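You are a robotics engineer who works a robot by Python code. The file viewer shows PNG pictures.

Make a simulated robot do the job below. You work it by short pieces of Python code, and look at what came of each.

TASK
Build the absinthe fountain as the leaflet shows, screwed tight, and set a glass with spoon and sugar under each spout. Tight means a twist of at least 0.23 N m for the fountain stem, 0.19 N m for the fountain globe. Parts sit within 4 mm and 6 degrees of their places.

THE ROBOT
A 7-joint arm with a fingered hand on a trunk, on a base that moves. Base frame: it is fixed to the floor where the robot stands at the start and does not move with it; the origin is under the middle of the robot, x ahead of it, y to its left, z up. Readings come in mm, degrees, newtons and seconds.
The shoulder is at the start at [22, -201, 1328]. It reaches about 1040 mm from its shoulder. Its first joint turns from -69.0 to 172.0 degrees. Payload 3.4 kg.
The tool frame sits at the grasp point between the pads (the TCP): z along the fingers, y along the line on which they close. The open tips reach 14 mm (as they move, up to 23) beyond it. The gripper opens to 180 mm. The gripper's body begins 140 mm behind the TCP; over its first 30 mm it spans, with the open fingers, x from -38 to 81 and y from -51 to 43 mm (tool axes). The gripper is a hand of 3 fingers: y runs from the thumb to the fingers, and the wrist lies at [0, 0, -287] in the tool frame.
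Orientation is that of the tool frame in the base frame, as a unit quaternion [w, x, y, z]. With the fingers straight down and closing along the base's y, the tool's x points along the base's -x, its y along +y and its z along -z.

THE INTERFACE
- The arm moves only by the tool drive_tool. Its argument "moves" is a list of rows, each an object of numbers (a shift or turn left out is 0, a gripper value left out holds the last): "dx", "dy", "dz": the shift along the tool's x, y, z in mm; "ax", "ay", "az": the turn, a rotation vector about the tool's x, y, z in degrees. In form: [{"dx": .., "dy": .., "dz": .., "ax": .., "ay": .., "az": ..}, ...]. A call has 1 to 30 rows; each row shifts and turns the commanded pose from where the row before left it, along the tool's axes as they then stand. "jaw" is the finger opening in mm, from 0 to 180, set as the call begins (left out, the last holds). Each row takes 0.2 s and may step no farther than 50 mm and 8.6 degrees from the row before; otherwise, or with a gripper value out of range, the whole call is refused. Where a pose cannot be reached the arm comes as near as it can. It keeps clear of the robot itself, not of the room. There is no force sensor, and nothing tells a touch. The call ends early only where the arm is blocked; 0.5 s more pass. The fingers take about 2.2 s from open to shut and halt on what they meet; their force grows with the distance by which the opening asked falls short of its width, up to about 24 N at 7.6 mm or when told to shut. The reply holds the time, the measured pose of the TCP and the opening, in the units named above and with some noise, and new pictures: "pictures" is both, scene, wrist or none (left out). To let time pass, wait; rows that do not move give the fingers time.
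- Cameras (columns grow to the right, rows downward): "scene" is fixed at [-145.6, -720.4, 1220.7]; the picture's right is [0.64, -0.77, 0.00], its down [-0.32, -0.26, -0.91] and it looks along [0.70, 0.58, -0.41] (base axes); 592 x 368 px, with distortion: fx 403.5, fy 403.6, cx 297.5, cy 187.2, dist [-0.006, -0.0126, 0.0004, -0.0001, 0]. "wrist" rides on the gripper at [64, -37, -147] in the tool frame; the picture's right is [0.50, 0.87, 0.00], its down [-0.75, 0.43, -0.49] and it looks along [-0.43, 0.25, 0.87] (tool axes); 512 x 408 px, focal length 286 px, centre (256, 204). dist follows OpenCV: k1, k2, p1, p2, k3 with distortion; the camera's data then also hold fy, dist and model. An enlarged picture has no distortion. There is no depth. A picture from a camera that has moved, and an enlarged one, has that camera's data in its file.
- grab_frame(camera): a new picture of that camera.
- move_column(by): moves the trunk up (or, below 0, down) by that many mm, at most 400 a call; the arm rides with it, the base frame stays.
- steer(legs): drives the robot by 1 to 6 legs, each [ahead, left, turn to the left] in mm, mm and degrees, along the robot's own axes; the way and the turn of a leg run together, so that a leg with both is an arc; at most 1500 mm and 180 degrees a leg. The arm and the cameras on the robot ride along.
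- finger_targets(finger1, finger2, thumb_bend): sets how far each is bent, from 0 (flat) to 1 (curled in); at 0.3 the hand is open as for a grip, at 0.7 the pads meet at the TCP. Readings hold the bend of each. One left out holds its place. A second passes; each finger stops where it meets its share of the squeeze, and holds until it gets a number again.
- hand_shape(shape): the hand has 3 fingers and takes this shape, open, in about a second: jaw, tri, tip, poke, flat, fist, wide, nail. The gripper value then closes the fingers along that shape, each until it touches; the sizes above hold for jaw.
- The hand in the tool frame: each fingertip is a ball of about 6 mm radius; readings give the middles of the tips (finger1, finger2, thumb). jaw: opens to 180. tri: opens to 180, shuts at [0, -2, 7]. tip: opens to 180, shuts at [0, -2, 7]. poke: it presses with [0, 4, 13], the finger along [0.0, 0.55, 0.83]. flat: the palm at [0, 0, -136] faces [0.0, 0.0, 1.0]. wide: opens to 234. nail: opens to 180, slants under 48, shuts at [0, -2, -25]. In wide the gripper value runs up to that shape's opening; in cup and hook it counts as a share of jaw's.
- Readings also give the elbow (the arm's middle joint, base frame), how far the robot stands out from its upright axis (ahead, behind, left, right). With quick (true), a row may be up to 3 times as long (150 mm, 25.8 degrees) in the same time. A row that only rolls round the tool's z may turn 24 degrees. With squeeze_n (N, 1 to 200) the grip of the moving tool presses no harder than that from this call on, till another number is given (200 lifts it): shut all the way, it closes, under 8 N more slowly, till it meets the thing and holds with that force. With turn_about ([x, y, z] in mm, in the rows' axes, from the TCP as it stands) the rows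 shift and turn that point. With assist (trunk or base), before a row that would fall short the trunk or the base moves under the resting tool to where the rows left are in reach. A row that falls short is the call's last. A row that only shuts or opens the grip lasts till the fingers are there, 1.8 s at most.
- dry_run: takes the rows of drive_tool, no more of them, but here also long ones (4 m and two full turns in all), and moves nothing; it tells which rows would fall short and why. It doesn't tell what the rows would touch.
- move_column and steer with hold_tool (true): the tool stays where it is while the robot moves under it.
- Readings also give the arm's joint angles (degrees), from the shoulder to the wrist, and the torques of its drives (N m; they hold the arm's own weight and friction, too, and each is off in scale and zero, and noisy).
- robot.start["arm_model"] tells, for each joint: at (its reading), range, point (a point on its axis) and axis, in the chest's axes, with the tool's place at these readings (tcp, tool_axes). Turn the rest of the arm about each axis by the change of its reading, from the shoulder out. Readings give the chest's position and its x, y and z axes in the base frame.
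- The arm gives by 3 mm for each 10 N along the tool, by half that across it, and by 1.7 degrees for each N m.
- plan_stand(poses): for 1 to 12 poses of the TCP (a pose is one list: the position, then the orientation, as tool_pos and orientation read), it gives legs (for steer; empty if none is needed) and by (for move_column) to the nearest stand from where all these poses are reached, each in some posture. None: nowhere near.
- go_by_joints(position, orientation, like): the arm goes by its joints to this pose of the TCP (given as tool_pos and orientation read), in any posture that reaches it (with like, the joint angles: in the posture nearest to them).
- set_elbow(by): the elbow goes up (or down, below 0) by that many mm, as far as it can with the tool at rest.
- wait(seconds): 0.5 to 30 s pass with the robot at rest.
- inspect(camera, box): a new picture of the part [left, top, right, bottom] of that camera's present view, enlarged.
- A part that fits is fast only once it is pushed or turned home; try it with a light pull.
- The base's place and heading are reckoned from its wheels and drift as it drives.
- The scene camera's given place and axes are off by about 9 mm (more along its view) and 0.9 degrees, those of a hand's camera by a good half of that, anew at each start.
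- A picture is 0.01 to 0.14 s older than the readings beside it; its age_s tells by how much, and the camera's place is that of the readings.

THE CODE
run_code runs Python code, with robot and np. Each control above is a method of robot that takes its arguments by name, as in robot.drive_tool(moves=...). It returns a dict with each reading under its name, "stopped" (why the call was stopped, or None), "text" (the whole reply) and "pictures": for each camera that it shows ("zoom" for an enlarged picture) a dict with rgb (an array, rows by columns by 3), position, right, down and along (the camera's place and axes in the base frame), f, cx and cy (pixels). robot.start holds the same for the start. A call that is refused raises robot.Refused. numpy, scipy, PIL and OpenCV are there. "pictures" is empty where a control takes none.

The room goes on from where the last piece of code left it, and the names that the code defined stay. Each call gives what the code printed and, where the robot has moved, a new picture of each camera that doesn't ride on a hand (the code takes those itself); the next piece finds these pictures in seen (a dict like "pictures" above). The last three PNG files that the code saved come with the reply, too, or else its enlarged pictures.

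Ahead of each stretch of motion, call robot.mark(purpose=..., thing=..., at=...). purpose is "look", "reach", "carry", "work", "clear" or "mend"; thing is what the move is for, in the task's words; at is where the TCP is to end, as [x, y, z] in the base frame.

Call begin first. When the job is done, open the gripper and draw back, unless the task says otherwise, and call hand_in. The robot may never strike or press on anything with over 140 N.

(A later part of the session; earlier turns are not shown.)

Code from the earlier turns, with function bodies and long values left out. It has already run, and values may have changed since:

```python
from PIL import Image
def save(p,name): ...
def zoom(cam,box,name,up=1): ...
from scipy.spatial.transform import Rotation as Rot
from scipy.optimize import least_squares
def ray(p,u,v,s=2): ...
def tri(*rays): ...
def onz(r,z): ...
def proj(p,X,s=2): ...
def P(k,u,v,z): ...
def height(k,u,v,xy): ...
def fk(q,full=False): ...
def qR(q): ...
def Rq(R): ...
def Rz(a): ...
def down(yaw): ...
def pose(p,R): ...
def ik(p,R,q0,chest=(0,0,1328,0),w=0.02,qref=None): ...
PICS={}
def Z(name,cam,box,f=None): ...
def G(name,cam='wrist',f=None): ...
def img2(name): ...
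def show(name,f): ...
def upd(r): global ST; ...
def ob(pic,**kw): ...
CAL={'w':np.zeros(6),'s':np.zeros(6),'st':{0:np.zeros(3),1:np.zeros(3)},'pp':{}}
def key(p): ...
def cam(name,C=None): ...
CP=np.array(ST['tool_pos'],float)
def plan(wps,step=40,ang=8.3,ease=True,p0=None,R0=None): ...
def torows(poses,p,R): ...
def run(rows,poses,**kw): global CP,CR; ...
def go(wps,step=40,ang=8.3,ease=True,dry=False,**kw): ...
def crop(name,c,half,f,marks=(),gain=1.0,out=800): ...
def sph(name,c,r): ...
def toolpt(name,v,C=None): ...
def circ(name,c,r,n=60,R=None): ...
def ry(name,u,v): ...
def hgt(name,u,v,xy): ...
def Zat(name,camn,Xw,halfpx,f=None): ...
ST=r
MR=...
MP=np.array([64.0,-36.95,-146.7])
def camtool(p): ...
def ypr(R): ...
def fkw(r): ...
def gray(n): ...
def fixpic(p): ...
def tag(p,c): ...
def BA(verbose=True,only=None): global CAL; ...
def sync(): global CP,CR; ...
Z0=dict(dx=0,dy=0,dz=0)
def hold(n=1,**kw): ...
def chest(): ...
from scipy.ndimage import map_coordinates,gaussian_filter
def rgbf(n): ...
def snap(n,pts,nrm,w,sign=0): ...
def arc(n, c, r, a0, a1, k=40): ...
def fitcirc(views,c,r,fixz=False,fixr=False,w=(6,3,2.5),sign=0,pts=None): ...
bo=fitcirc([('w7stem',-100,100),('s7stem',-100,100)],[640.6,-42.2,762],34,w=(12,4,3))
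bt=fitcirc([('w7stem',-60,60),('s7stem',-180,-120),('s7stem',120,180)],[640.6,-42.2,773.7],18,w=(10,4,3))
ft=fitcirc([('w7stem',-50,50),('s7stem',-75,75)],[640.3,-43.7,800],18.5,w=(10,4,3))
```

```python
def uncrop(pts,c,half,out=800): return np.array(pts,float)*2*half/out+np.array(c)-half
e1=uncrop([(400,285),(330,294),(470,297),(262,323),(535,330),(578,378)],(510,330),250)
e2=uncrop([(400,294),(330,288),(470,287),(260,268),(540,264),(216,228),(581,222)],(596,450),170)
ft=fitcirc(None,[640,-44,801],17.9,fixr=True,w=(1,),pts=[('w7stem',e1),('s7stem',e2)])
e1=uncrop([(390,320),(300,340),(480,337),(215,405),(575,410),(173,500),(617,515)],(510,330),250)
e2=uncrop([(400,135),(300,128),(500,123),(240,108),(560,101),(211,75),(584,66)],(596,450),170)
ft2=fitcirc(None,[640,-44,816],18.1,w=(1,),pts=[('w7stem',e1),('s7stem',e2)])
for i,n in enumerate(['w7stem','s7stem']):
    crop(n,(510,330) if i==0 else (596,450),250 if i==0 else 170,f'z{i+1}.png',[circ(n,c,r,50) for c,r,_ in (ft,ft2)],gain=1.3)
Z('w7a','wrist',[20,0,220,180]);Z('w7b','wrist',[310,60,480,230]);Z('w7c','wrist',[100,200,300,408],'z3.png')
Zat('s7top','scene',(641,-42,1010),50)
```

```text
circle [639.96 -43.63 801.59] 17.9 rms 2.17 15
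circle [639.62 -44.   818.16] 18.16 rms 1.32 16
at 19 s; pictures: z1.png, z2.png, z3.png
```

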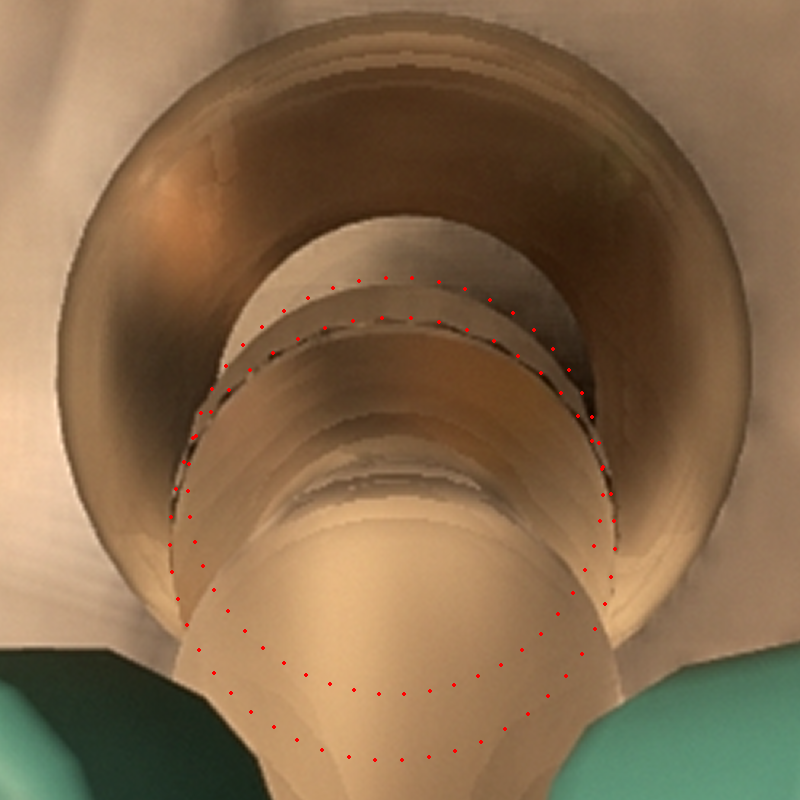

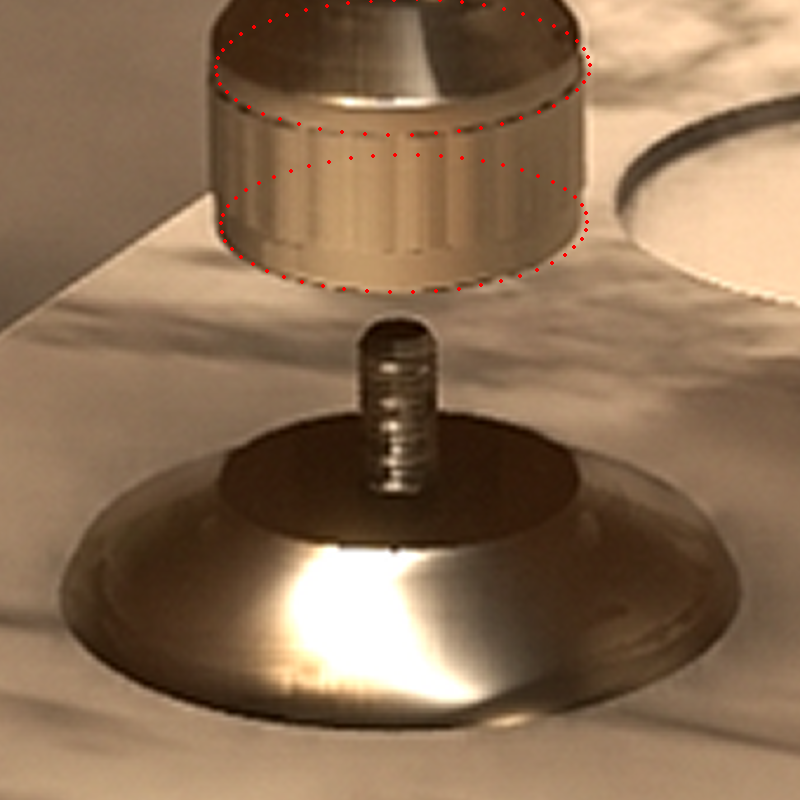

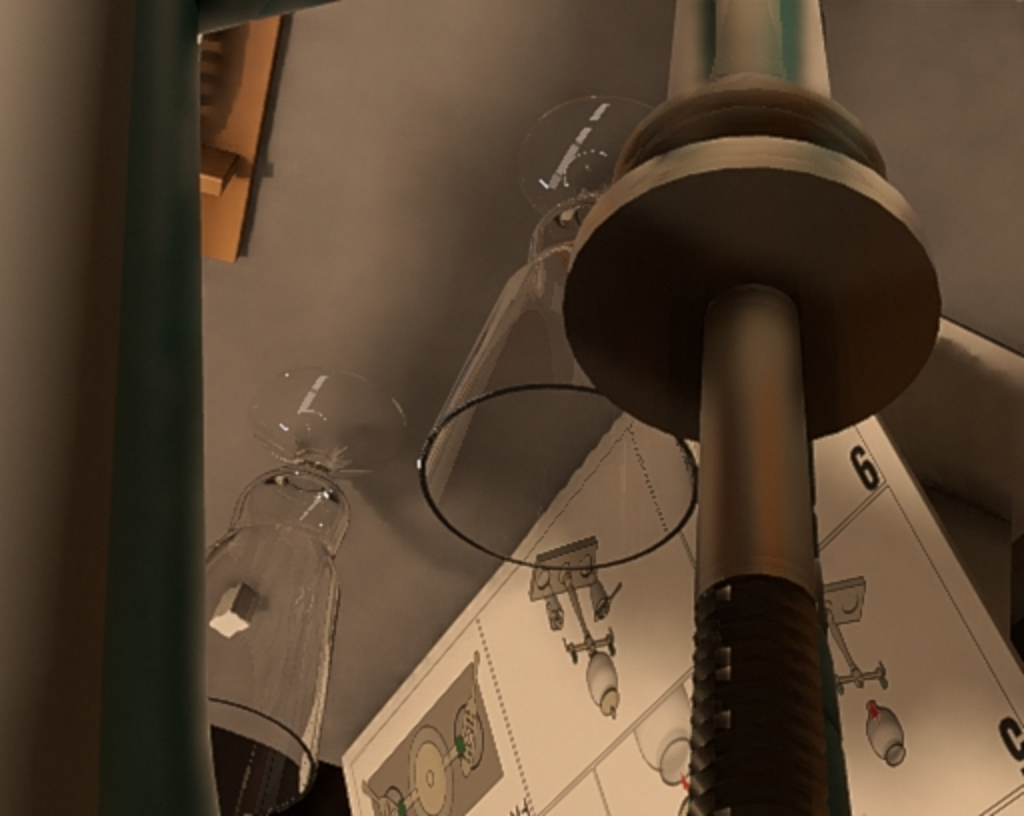

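```python
STUD=np.array([640.8,-42.4])
sync();CR=down(-90.16)
go([((641.2,-43.4,911.5),CR)],step=4)
print(ST['fingertips'],ST['chest position'])
G('w8full');Z('w8stem','wrist',[200,70,320,190],'z1.png')
Zat('s8stem','scene',(641,-42,790),50)
crop('s8stem',proj(cam('s8stem'),np.array([641,-42,785])),150,'z2.png',gain=1.3)
show('s7top','z3.png')
```

```text
t 20.1 stop None tcp [642.6, -42.8, 912.7] ypr [-90.32   0.08   0.08] gap 24.4
  q [62.6, 100.8, -84.1, 109.1, -92.8, 67.9, -150.0] tau [4.99, 6.22, 7.43, 0.66, 1.07, 0.05, 0.02]
  err [1.4 0.6 1.2] [ 0.08 -0.08 -0.16] rows 4
[[11.2, 7.5, 4.6], [-10.7, 6.0, 4.8], [-0.3, -14.8, 5.4]] [182.8, 317.3, 1317.4]
at 20 s; pictures: scene, z1.png, z2.png, z3.png
```

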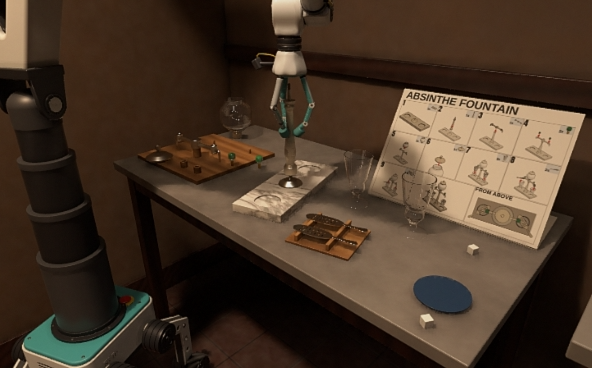

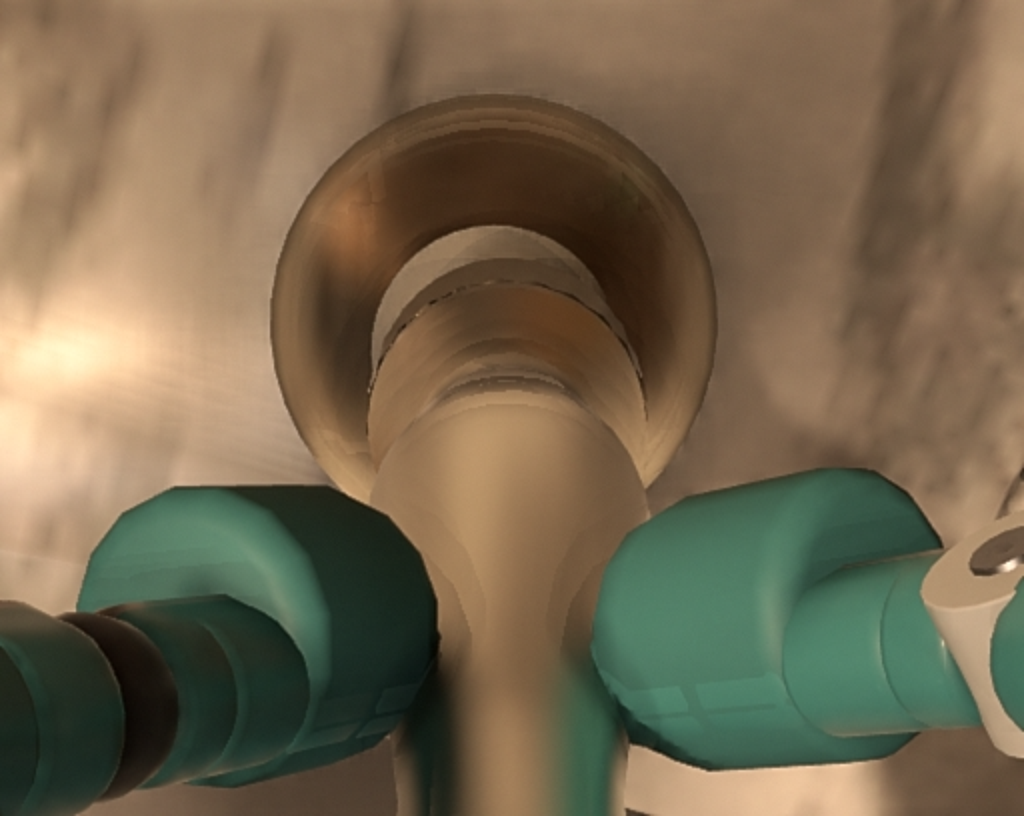

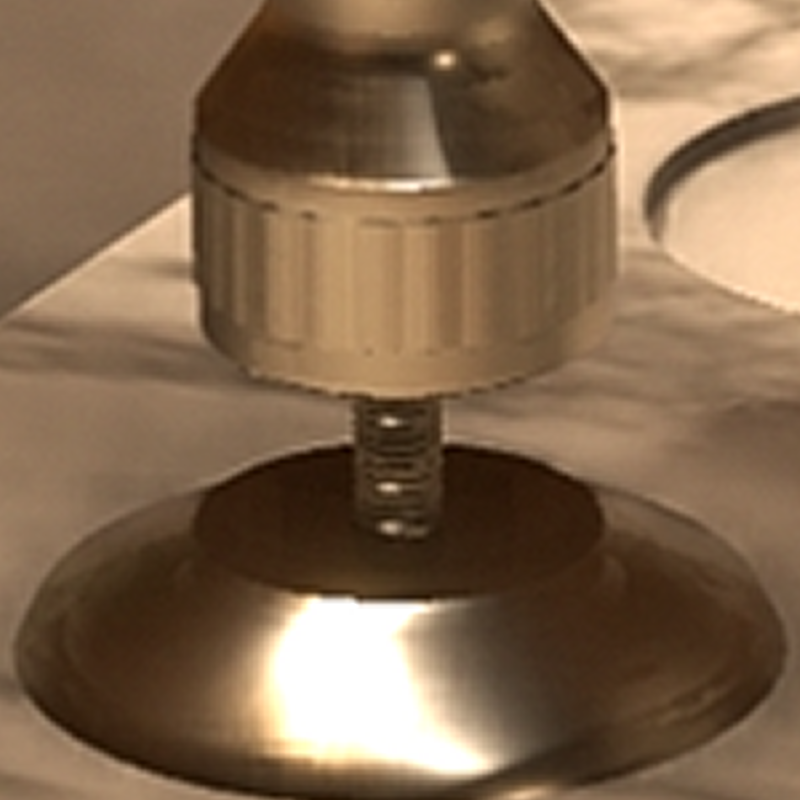

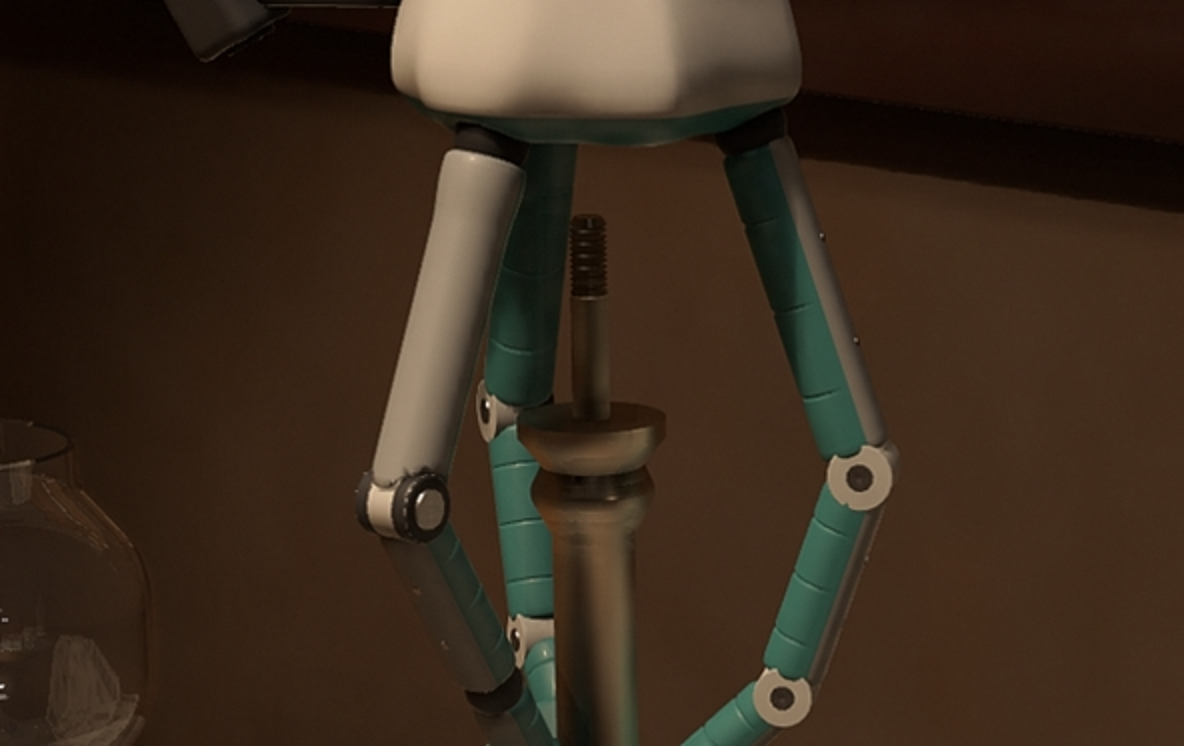

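```python
def nudge(d,n=1,rot=(0,0,0),**kw):
    """world-frame shift d (and small world rotation) of the commanded pose, over n rows"""
    global CP,CR
    R=qR(ST['orientation']);p0=np.array(ST['tool_pos'])
    dl=R.T@np.array(d,float)/n;al=R.T@np.array(rot,float)/n
    rows=[dict(zip(['dx','dy','dz','ax','ay','az'],[float(x) for x in np.r_[dl,al]]))]*n
    r=robot.drive_tool(moves=rows,**kw);upd(r);print('  moved',np.array(r['tool_pos'])-p0,'asked',np.array(d,float))
    CP=CP+np.array(d,float);CR=Rot.from_rotvec(np.radians(rot)).as_matrix()@CR
    return r
nudge((-1.2,-0.5,-2),2)
G('w9full');Z('w9stem','wrist',[200,70,320,190],'z1.png')
Zat('s9stem','scene',(641,-42,790),50)
crop('s9stem',proj(cam('s9stem'),np.array([641,-42,785])),150,'z2.png',gain=1.3)
```

```text
t 20.9 stop None tcp [642.5, -43.5, 909.7] ypr [-90.32   0.08   0.08] gap 24.4
  q [62.4, 100.8, -84.4, 109.2, -92.9, 67.5, -149.9] tau [4.81, 6.43, 7.61, 0.99, 0.96, 0.01, 0.13]
  moved [-0.1 -0.7 -3. ] asked [-1.2 -0.5 -2. ]
at 21 s; pictures: scene, z1.png, z2.png
```

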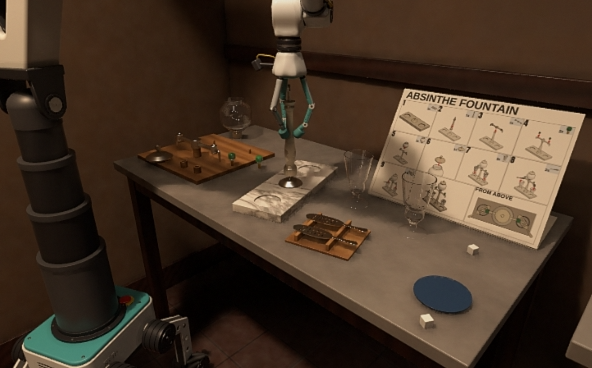

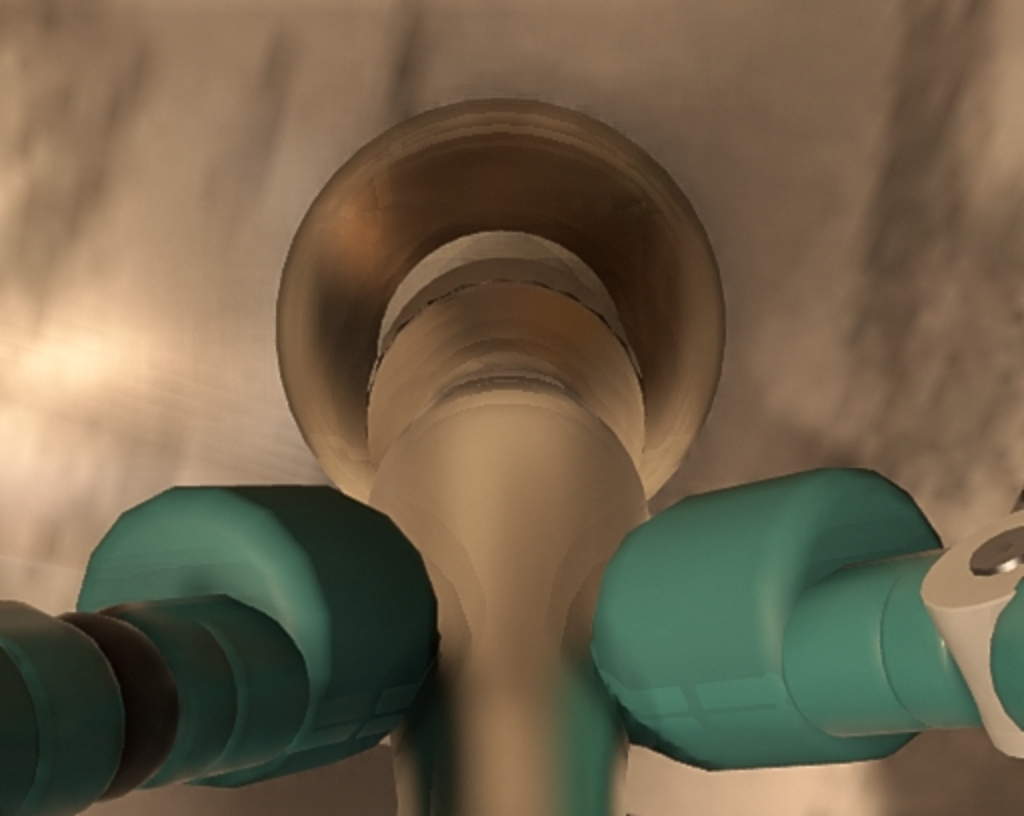

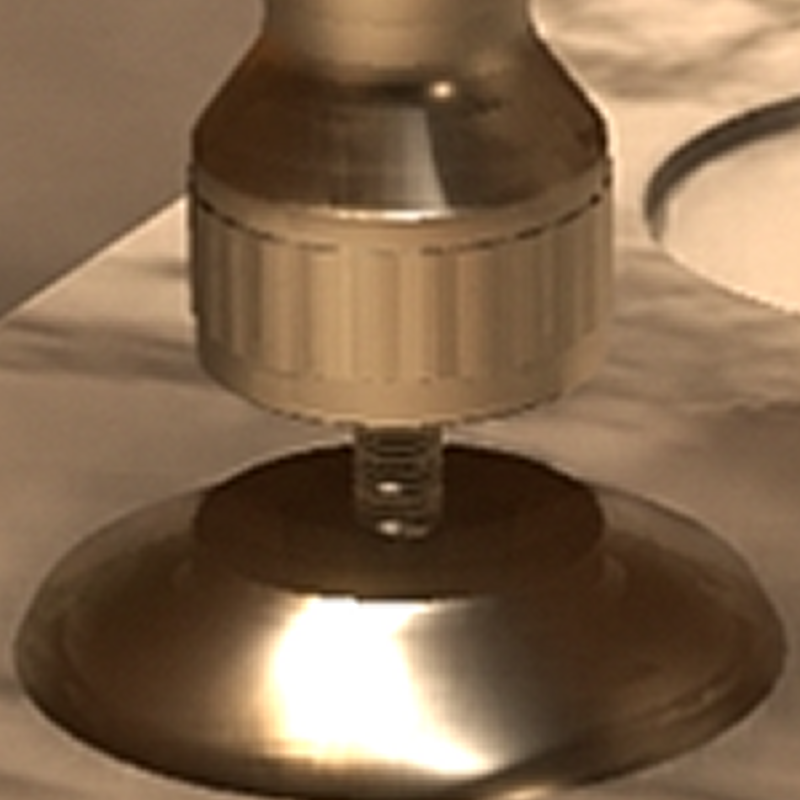

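```python
bo=fitcirc([('w9stem',-100,100)],[641,-42.4,761.7],33.66,w=(14,4,3),fixz=True)
bt=fitcirc([('w9stem',-55,55)],[641,-42.4,773.9],17.43,w=(14,4,3),fixz=True,fixr=True)
e1=uncrop([(390,320),(300,340),(480,337),(215,405),(575,410),(173,500),(617,515)],(510,330),250)
ft2=fitcirc(None,[640,-44,806.2],18.16,w=(1,),pts=[('w9stem',e1)],fixz=True,fixr=True)
c0=proj(cam('s9stem'),np.array([641,-42,785]))
for u,v in [(404,355),(402,530),(401,180)]:
    print(hgt('s9stem',*uncrop([(u,v)],c0,150)[0],[641,-42.4]))
```

```text
circle [641.67 -42.64 761.7 ] 33.8 rms 0.31 42
circle [641.3  -42.16 773.9 ] 17.43 rms 0.66 42
circle [641.87 -42.83 806.2 ] 18.16 rms 0.79 9
(array([641.06, -42.47, 789.33]), np.float64(0.23119312904627154))
(array([640.83, -42.2 , 772.82]), np.float64(0.23262044564564308))
(array([641.01, -42.41, 805.65]), np.float64(0.2297812129909208))
at 21 s; pictures: none, as the robot has not moved
```

```python
def wrench(r,r0):
    t,R,pts,axs=fk(np.array(r['joint angles']),True);Rc=np.array(r['chest axes']).T
    J=np.array([np.r_[Rc@np.cross(a,t-p)/1000,Rc@a] for p,a in zip(pts,axs)])
    d=np.array(r['joint torques'])-np.array(r0['joint torques']);W=1/np.array([.5,.5,.3,.3,.1,.1,.04])
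    w=np.linalg.lstsq(J*W[:,None],-d*W,rcond=None)[0]
    f=np.linalg.lstsq(J[:,:3]*W[:,None],-d*W,rcond=None)[0]
    return w,f
R_free=ST
SBOX=[240,152,340,214]
def footz(n):
    Z(n,'scene',SBOX);c0=proj(cam(n),np.array([641,-42,785]));crop(n,c0,150,'z1.png',[circ(n,[640.8,-42.2,z],17.9,30)[3:18] for z in (774,778,782,786)][:0],gain=1.3);return c0
robot.mark(purpose='work',thing='fountain stem',at=[641,-43,896])
nudge((-0.3,0.3,-5),3);print(wrench(ST,R_free))
footz('s10');Z('w10stem','wrist',[200,70,320,190],'z2.png');
```

```text
t 21.7 stop None tcp [641.5, -42.1, 906.1] ypr [-90.32   0.08   0.08] gap 24.4
  q [62.1, 100.5, -84.7, 108.9, -93.1, 66.8, -149.9] tau [4.93, 6.47, 7.37, 0.58, 0.95, -0.02, 0.12]
  moved [-1.   1.4 -3.6] asked [-0.3  0.3 -5. ]
(array([-0.88,  0.81,  0.78, -0.28, -0.24, -0.01]), array([-0.15,  0.11,  0.44]))
at 22 s; pictures: scene, z1.png, z2.png
```

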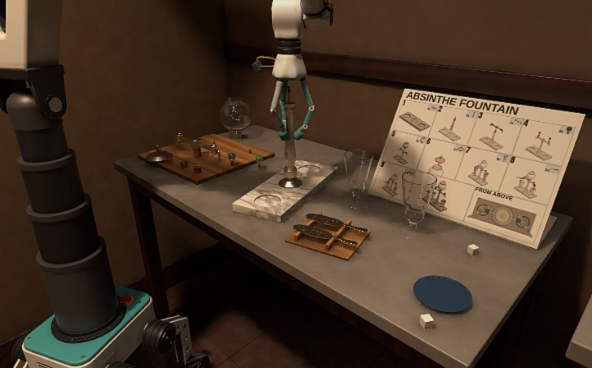

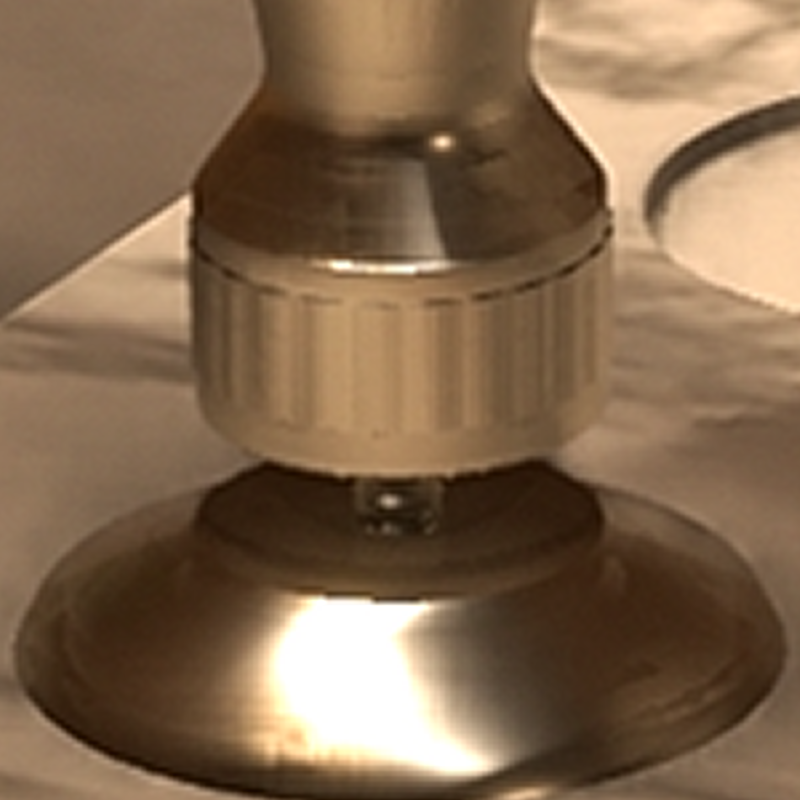

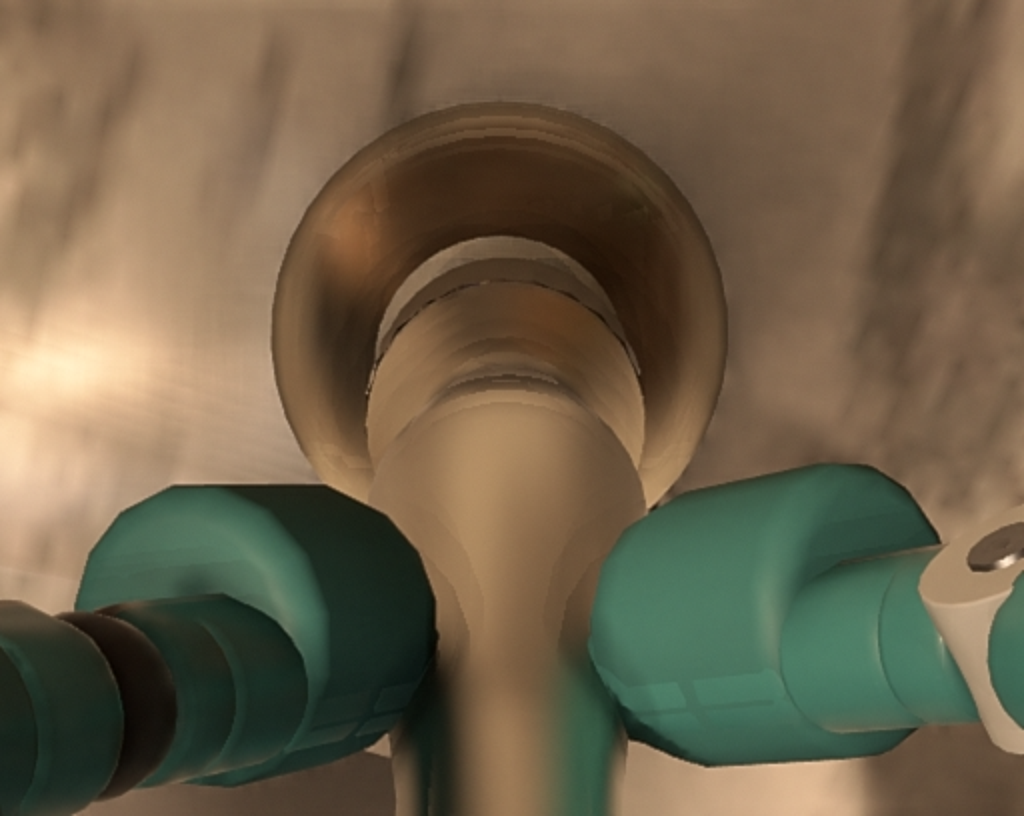

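```python
nudge((0,0,-4),2);print(wrench(ST,R_free),ST['fingertips'])
footz('s11');
```

```text
t 22.6 stop None tcp [641.4, -41.4, 901.3] ypr [-90.32   0.08   0.08] gap 24.4
  q [61.8, 100.1, -85.0, 108.7, -93.4, 66.2, -149.7] tau [4.72, 6.65, 7.54, 0.86, 0.96, -0.07, 0.13]
  moved [-0.1  0.7 -4.8] asked [ 0.  0. -4.]
(array([ 0.24,  0.64,  0.24, -0.25,  0.12, -0.  ]), array([-0.2 , -0.03,  0.29])) [[11.0, 5.7, 5.4], [-10.7, 6.0, 4.8], [-0.3, -14.8, 5.4]]
at 23 s; pictures: scene, z1.png
```

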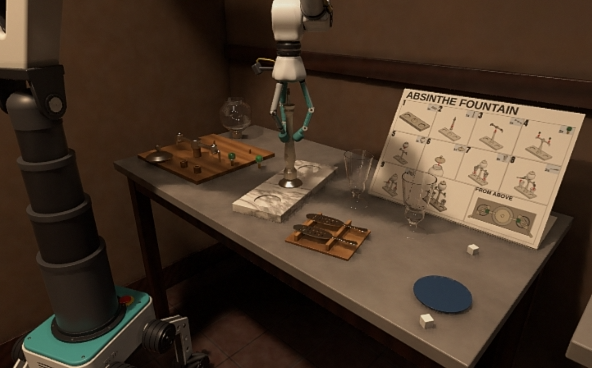

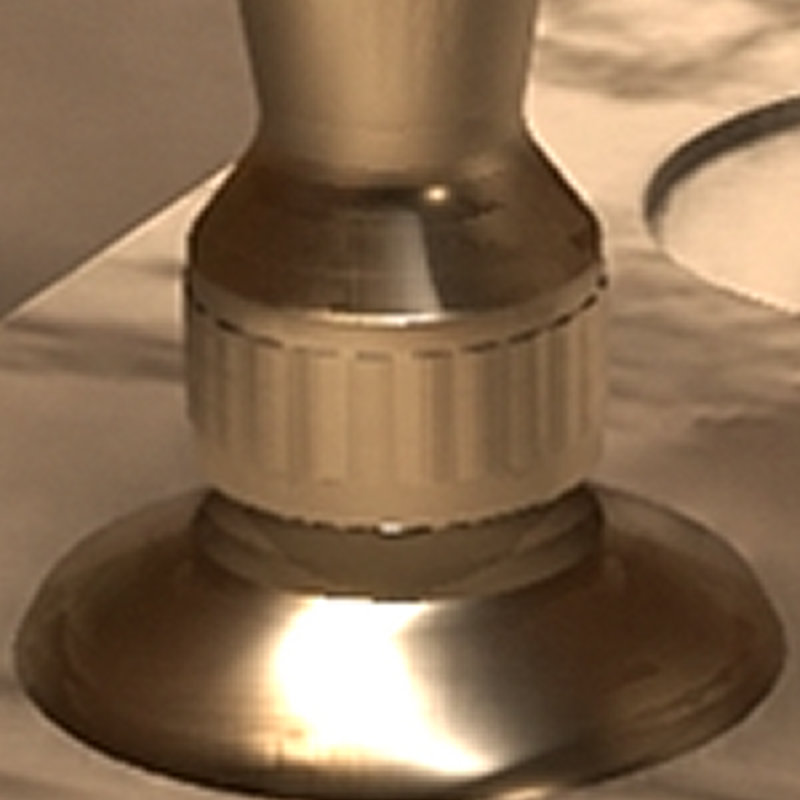

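```python
nudge((0,0,-3),2);print(wrench(ST,R_free),ST['fingertips'])
footz('s12');
```

```text
t 23.3 stop None tcp [641.5, -42.6, 899.3] ypr [-90.32   0.08   0.08] gap 24.4
  q [61.6, 100.0, -85.1, 108.4, -93.4, 66.0, -149.8] tau [4.39, 6.0, 6.49, 0.87, 1.03, -0.05, 0.0]
  moved [ 0.1 -1.2 -2. ] asked [ 0.  0. -3.]
(array([-0.25,  0.81,  2.92, -0.55, -0.18, -0.13]), array([ 0.18, -0.58,  2.7 ])) [[10.6, 6.5, 4.1], [-10.7, 6.0, 4.8], [-0.3, -14.8, 5.4]]
at 23 s; pictures: scene, z1.png
```

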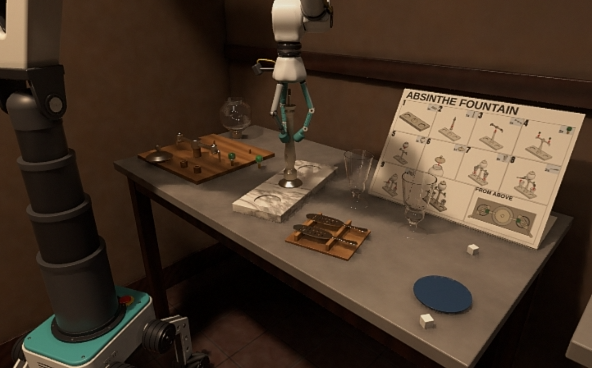

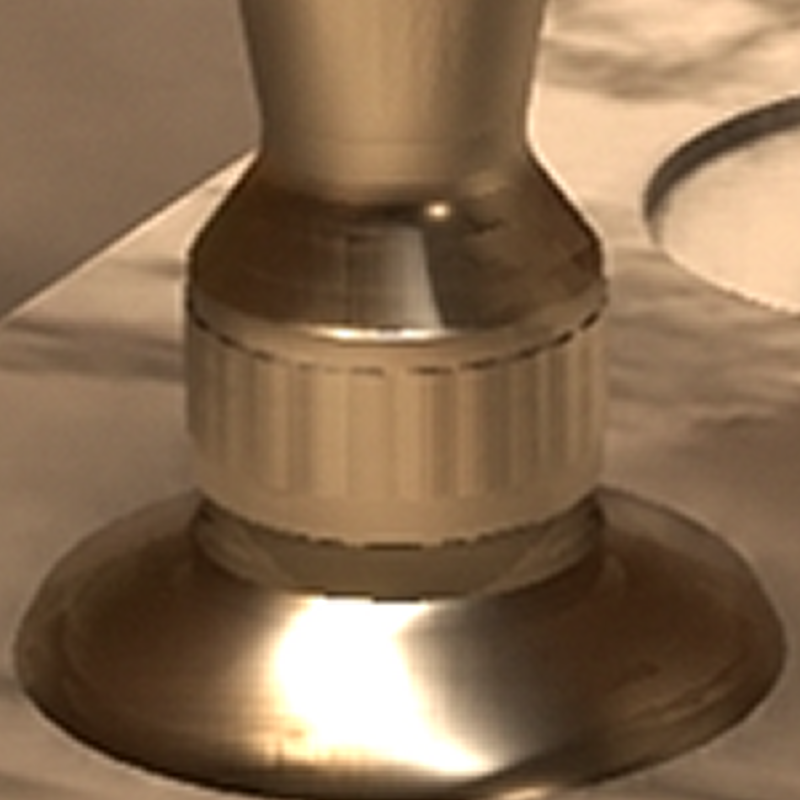

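```python
def roll(a,dz=0,per=22,**kw):
    global CP,CR
    n=int(np.ceil(abs(a)/per));rows=[dict(az=a/n,dz=dz/n)]*n
    try: r=robot.drive_tool(moves=rows,**kw)
    except robot.Refused as e:
        print('refused',e);return None
    CP=CP+CR[:,2]*dz;CR=CR@Rz(a);upd(r);print('  wr',wrench(r,R_free),r['fingertips']);return r
r=roll(160,dz=1.0)
footz('s13');
```

```text
t 25.4 stop None tcp [639.2, -42.7, 899.6] ypr [109.63  -0.07  -0.09] gap 24.3
  q [60.3, 100.5, -83.8, 108.8, -92.8, 65.9, 10.0] tau [5.51, 5.98, 7.2, 0.75, 0.91, -0.91, 0.16]
  wr (array([-0.32,  0.56,  3.19, -0.74,  0.64,  0.03]), array([-2.51, -1.48,  3.59])) [[11.1, 5.2, 4.3], [-10.7, 6.0, 4.8], [-0.3, -14.8, 5.4]]
at 25 s; pictures: scene, z1.png
```

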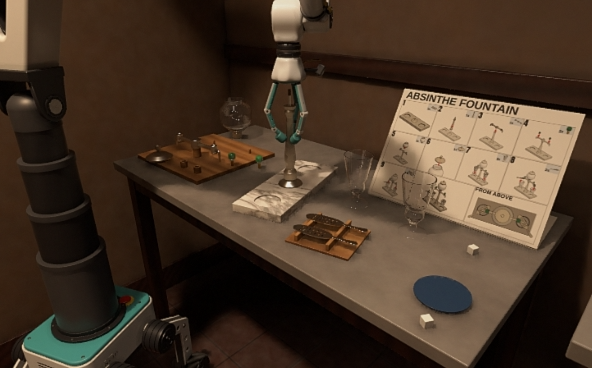

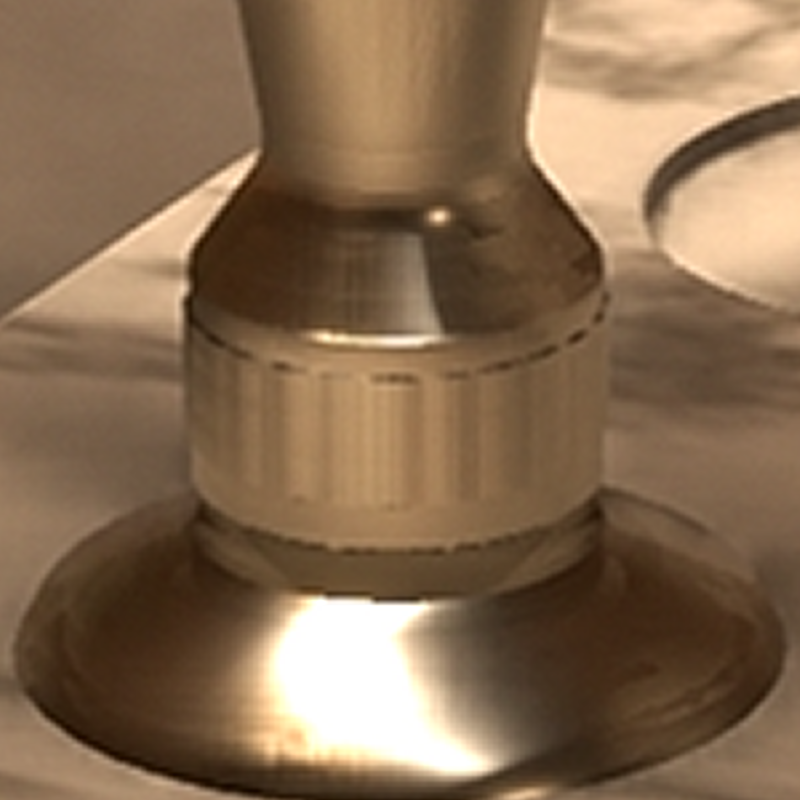

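```python
r=roll(152,dz=0.5)
footz('s14');
G('w14full',f='z2.png')
```

```text
t 27.3 stop None tcp [641.2, -41.3, 898.2] ypr [-42.3    0.12   0.32] gap 24.3
  q [58.7, 100.3, -82.7, 108.4, -92.6, 65.1, 161.9] tau [3.41, 8.3, 5.34, -0.06, 0.46, 1.21, 0.19]
  wr (array([ 2.21,  3.99,  1.56, -0.25, -0.23,  0.06]), array([2.92, 3.36, 1.14])) [[10.9, 7.1, 5.4], [-10.7, 6.0, 4.8], [-0.3, -14.8, 5.4]]
at 27 s; pictures: scene, z1.png, z2.png
```

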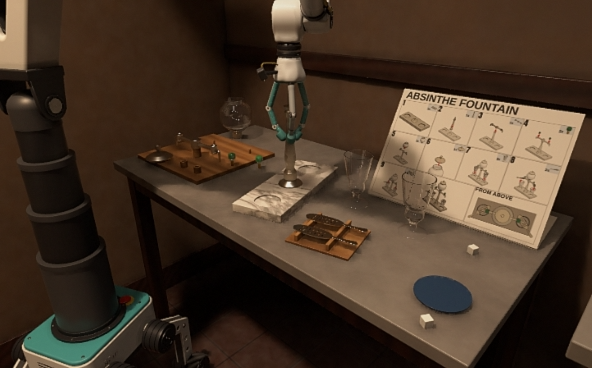

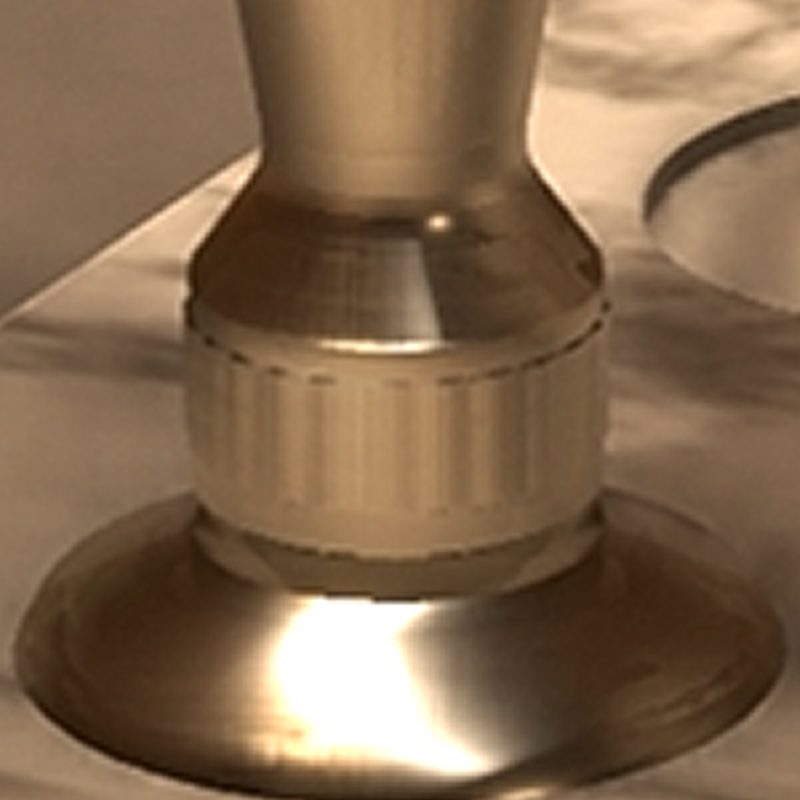

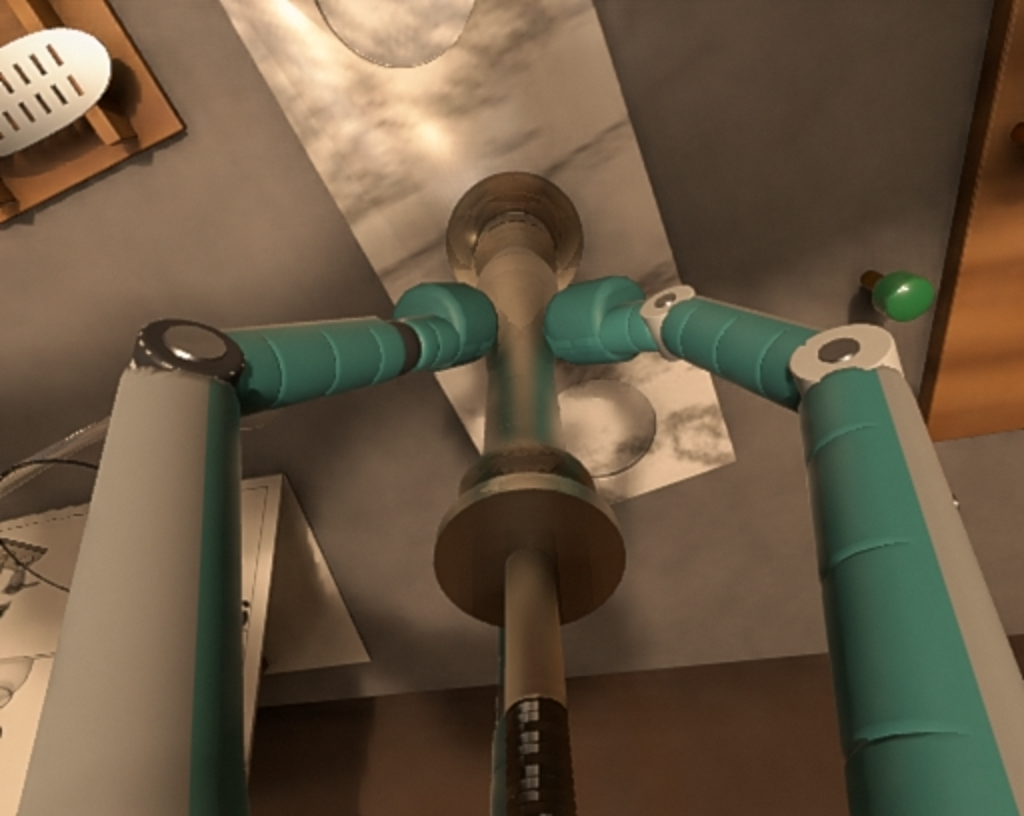

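```python
def back(a,jaw,dz=0,per=23.5):
    global CP,CR
    n=int(np.ceil(abs(a)/per));rows=[dict(Z0)]+[dict(az=-a/n,dz=dz/n)]*n
    r=robot.drive_tool(moves=rows,jaw=jaw);CP=CP+CR[:,2]*dz;CR=CR@Rz(-a);upd(r);return r
def grip_roll(a,dz=0,per=23.5,**kw):
    global CP,CR
    n=int(np.ceil(abs(a)/per));rows=[dict(Z0)]+[dict(az=a/n,dz=dz/n)]*n
    r=robot.drive_tool(moves=rows,jaw=0,**kw);CP=CP+CR[:,2]*dz;CR=CR@Rz(a);upd(r);print('  wr',wrench(r,R_free),r['fingertips']);return r
back(327,36); R_open=ST; print(ST['fingertips'])
G('w15full');Z('w15stem','wrist',[160,90,360,290],'z2.png')
footz('s15');
```

```text
t 31.8 stop None tcp [640.4, -42.1, 898.2] ypr [-75.05   0.48   0.06] gap 36.0
  q [57.4, 100.5, -81.2, 108.5, -92.1, 65.3, -165.6] tau [4.42, 7.7, 6.65, 0.35, 0.9, 0.0, 0.02]
[[21.3, 11.8, 8.0], [-21.0, 11.7, 7.0], [-0.2, -23.1, 7.4]]
at 32 s; pictures: scene, z2.png, z1.png
```

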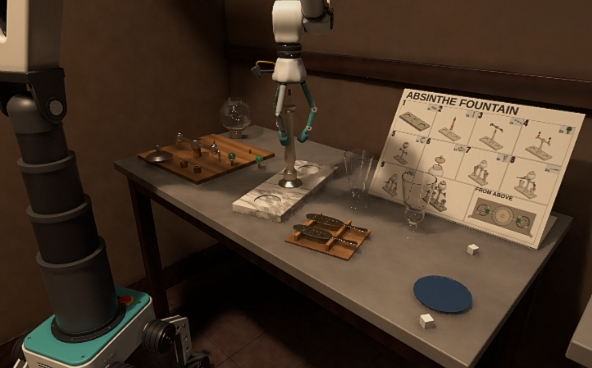

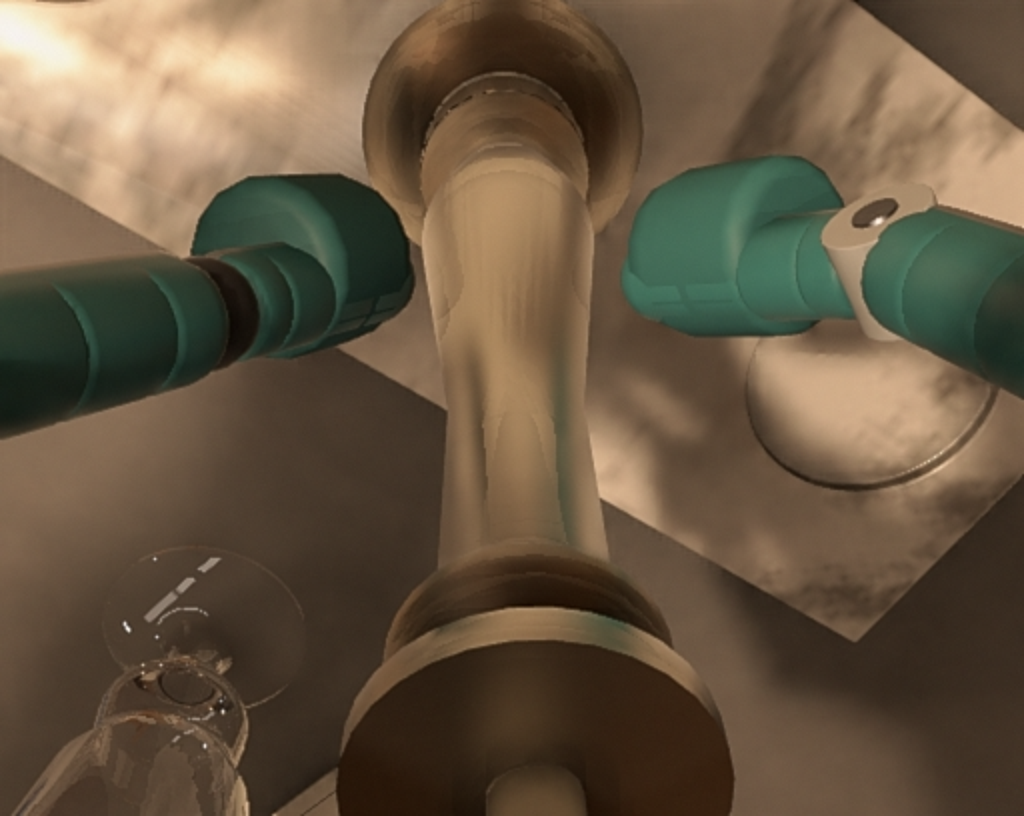

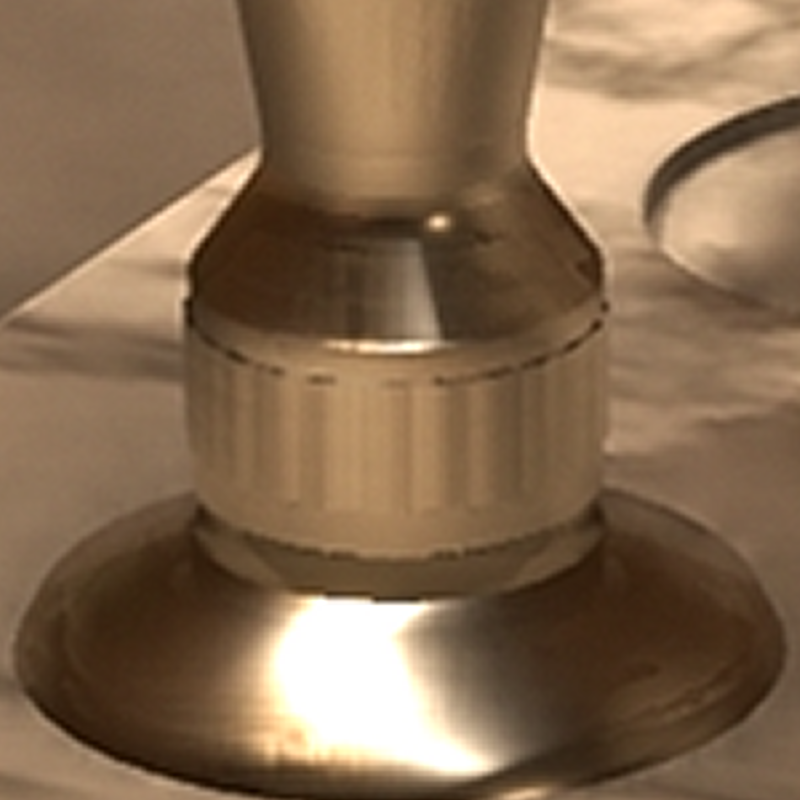

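```python
def camT(name):
    """wrist camera of a picture, expressed in the tool frame (free of pose noise)"""
    p=PICS[name];d=CAL['w'];o=MP+MR@d[:3];R=MR@Rot.from_rotvec(np.radians(d[3:])).as_matrix()
    return dict(position=o,right=R[:,0],down=R[:,1],along=R[:,2],f=p['f'],cx=p['cx'],cy=p['cy'])
def fitT(name,pts,z,r,fixr=True):
    c=camT(name);Q=np.array([onz(ray(c,*q),z)[:2] for q in pts])
    s=least_squares(lambda x:np.r_[np.linalg.norm(Q-x[:2],axis=1)-x[2],(x[2]-r)*(30 if fixr else 0.01)],[*Q.mean(0)*0,r])
    return s.x,s.fun.std()
print(fitT('w15stem',[(363,130),(642,125),(385,48),(625,55),(375,190),(625,195)],898.2-761.7,33.7))
print(fitT('w15stem',[(338,775),(734,775),(535,640),(400,679),(660,675)],898.2-977.3,16,False))
print(proj(camT('w15stem'),np.array([0,0,136.5])),proj(camT('w15stem'),np.array([0,0,-79.])))
print(qR(ST['orientation']))
```

```text
(array([ 0.14, -1.7 , 33.7 ]), np.float64(0.20749628084425661))
(array([-0.65, -0.3 , 16.19]), np.float64(0.13439645312076653))
[508.04 138.39] [541.22 793.77]
[[-0.26  0.97 -0.  ]
 [ 0.97  0.26  0.01]
 [ 0.01  0.   -1.  ]]
at 32 s; pictures: none, as the robot has not moved
```

```python
R_free=R_open
grip_roll(331,dz=1.15)
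footz('s16');Image.open('z1.png').save('z2.png')
if ST['joint torques'][6]<0.28:
    back(331,36)
    grip_roll(331,dz=1.15)
    footz('s17')
```

```text
t 36.2 stop None tcp [641.5, -41.7, 895.5] ypr [-46.41  -0.06   0.15] gap 19.5
  q [57.0, 100.6, -80.7, 109.0, -92.6, 65.4, 166.3] tau [5.12, 7.98, 6.67, -0.08, 0.44, -0.13, 0.17]
  wr (array([-0.32, -0.01,  0.44,  0.41,  0.3 ,  0.15]), array([-1.15,  1.  ,  0.7 ])) [[10.0, 7.9, 7.5], [-12.6, 7.0, 6.7], [0.3, -16.1, 5.5]]
t 40.8 stop None tcp [638.8, -42.4, 895.3] ypr [-75.3    0.16   0.02] gap 35.3
  q [53.2, 101.1, -76.9, 109.2, -91.6, 65.2, -165.1] tau [4.55, 8.2, 6.77, 0.32, 0.9, 0.22, -0.02]
t 45.4 stop None tcp [639.2, -42.5, 893.7] ypr [-46.16  -0.06   0.15] gap 19.1
  q [49.7, 101.4, -74.0, 109.5, -91.4, 64.4, 166.3] tau [4.86, 8.26, 7.25, -0.05, 0.67, -0.47, 0.18]
  wr (array([ 0.16,  0.54, -0.3 , -0.1 ,  0.62,  0.16]), array([-1.79,  0.17,  0.11])) [[9.5, 8.9, 5.6], [-14.3, 6.9, 6.0], [0.0, -13.4, 6.1]]
at 45 s; pictures: scene, z2.png, z1.png
```

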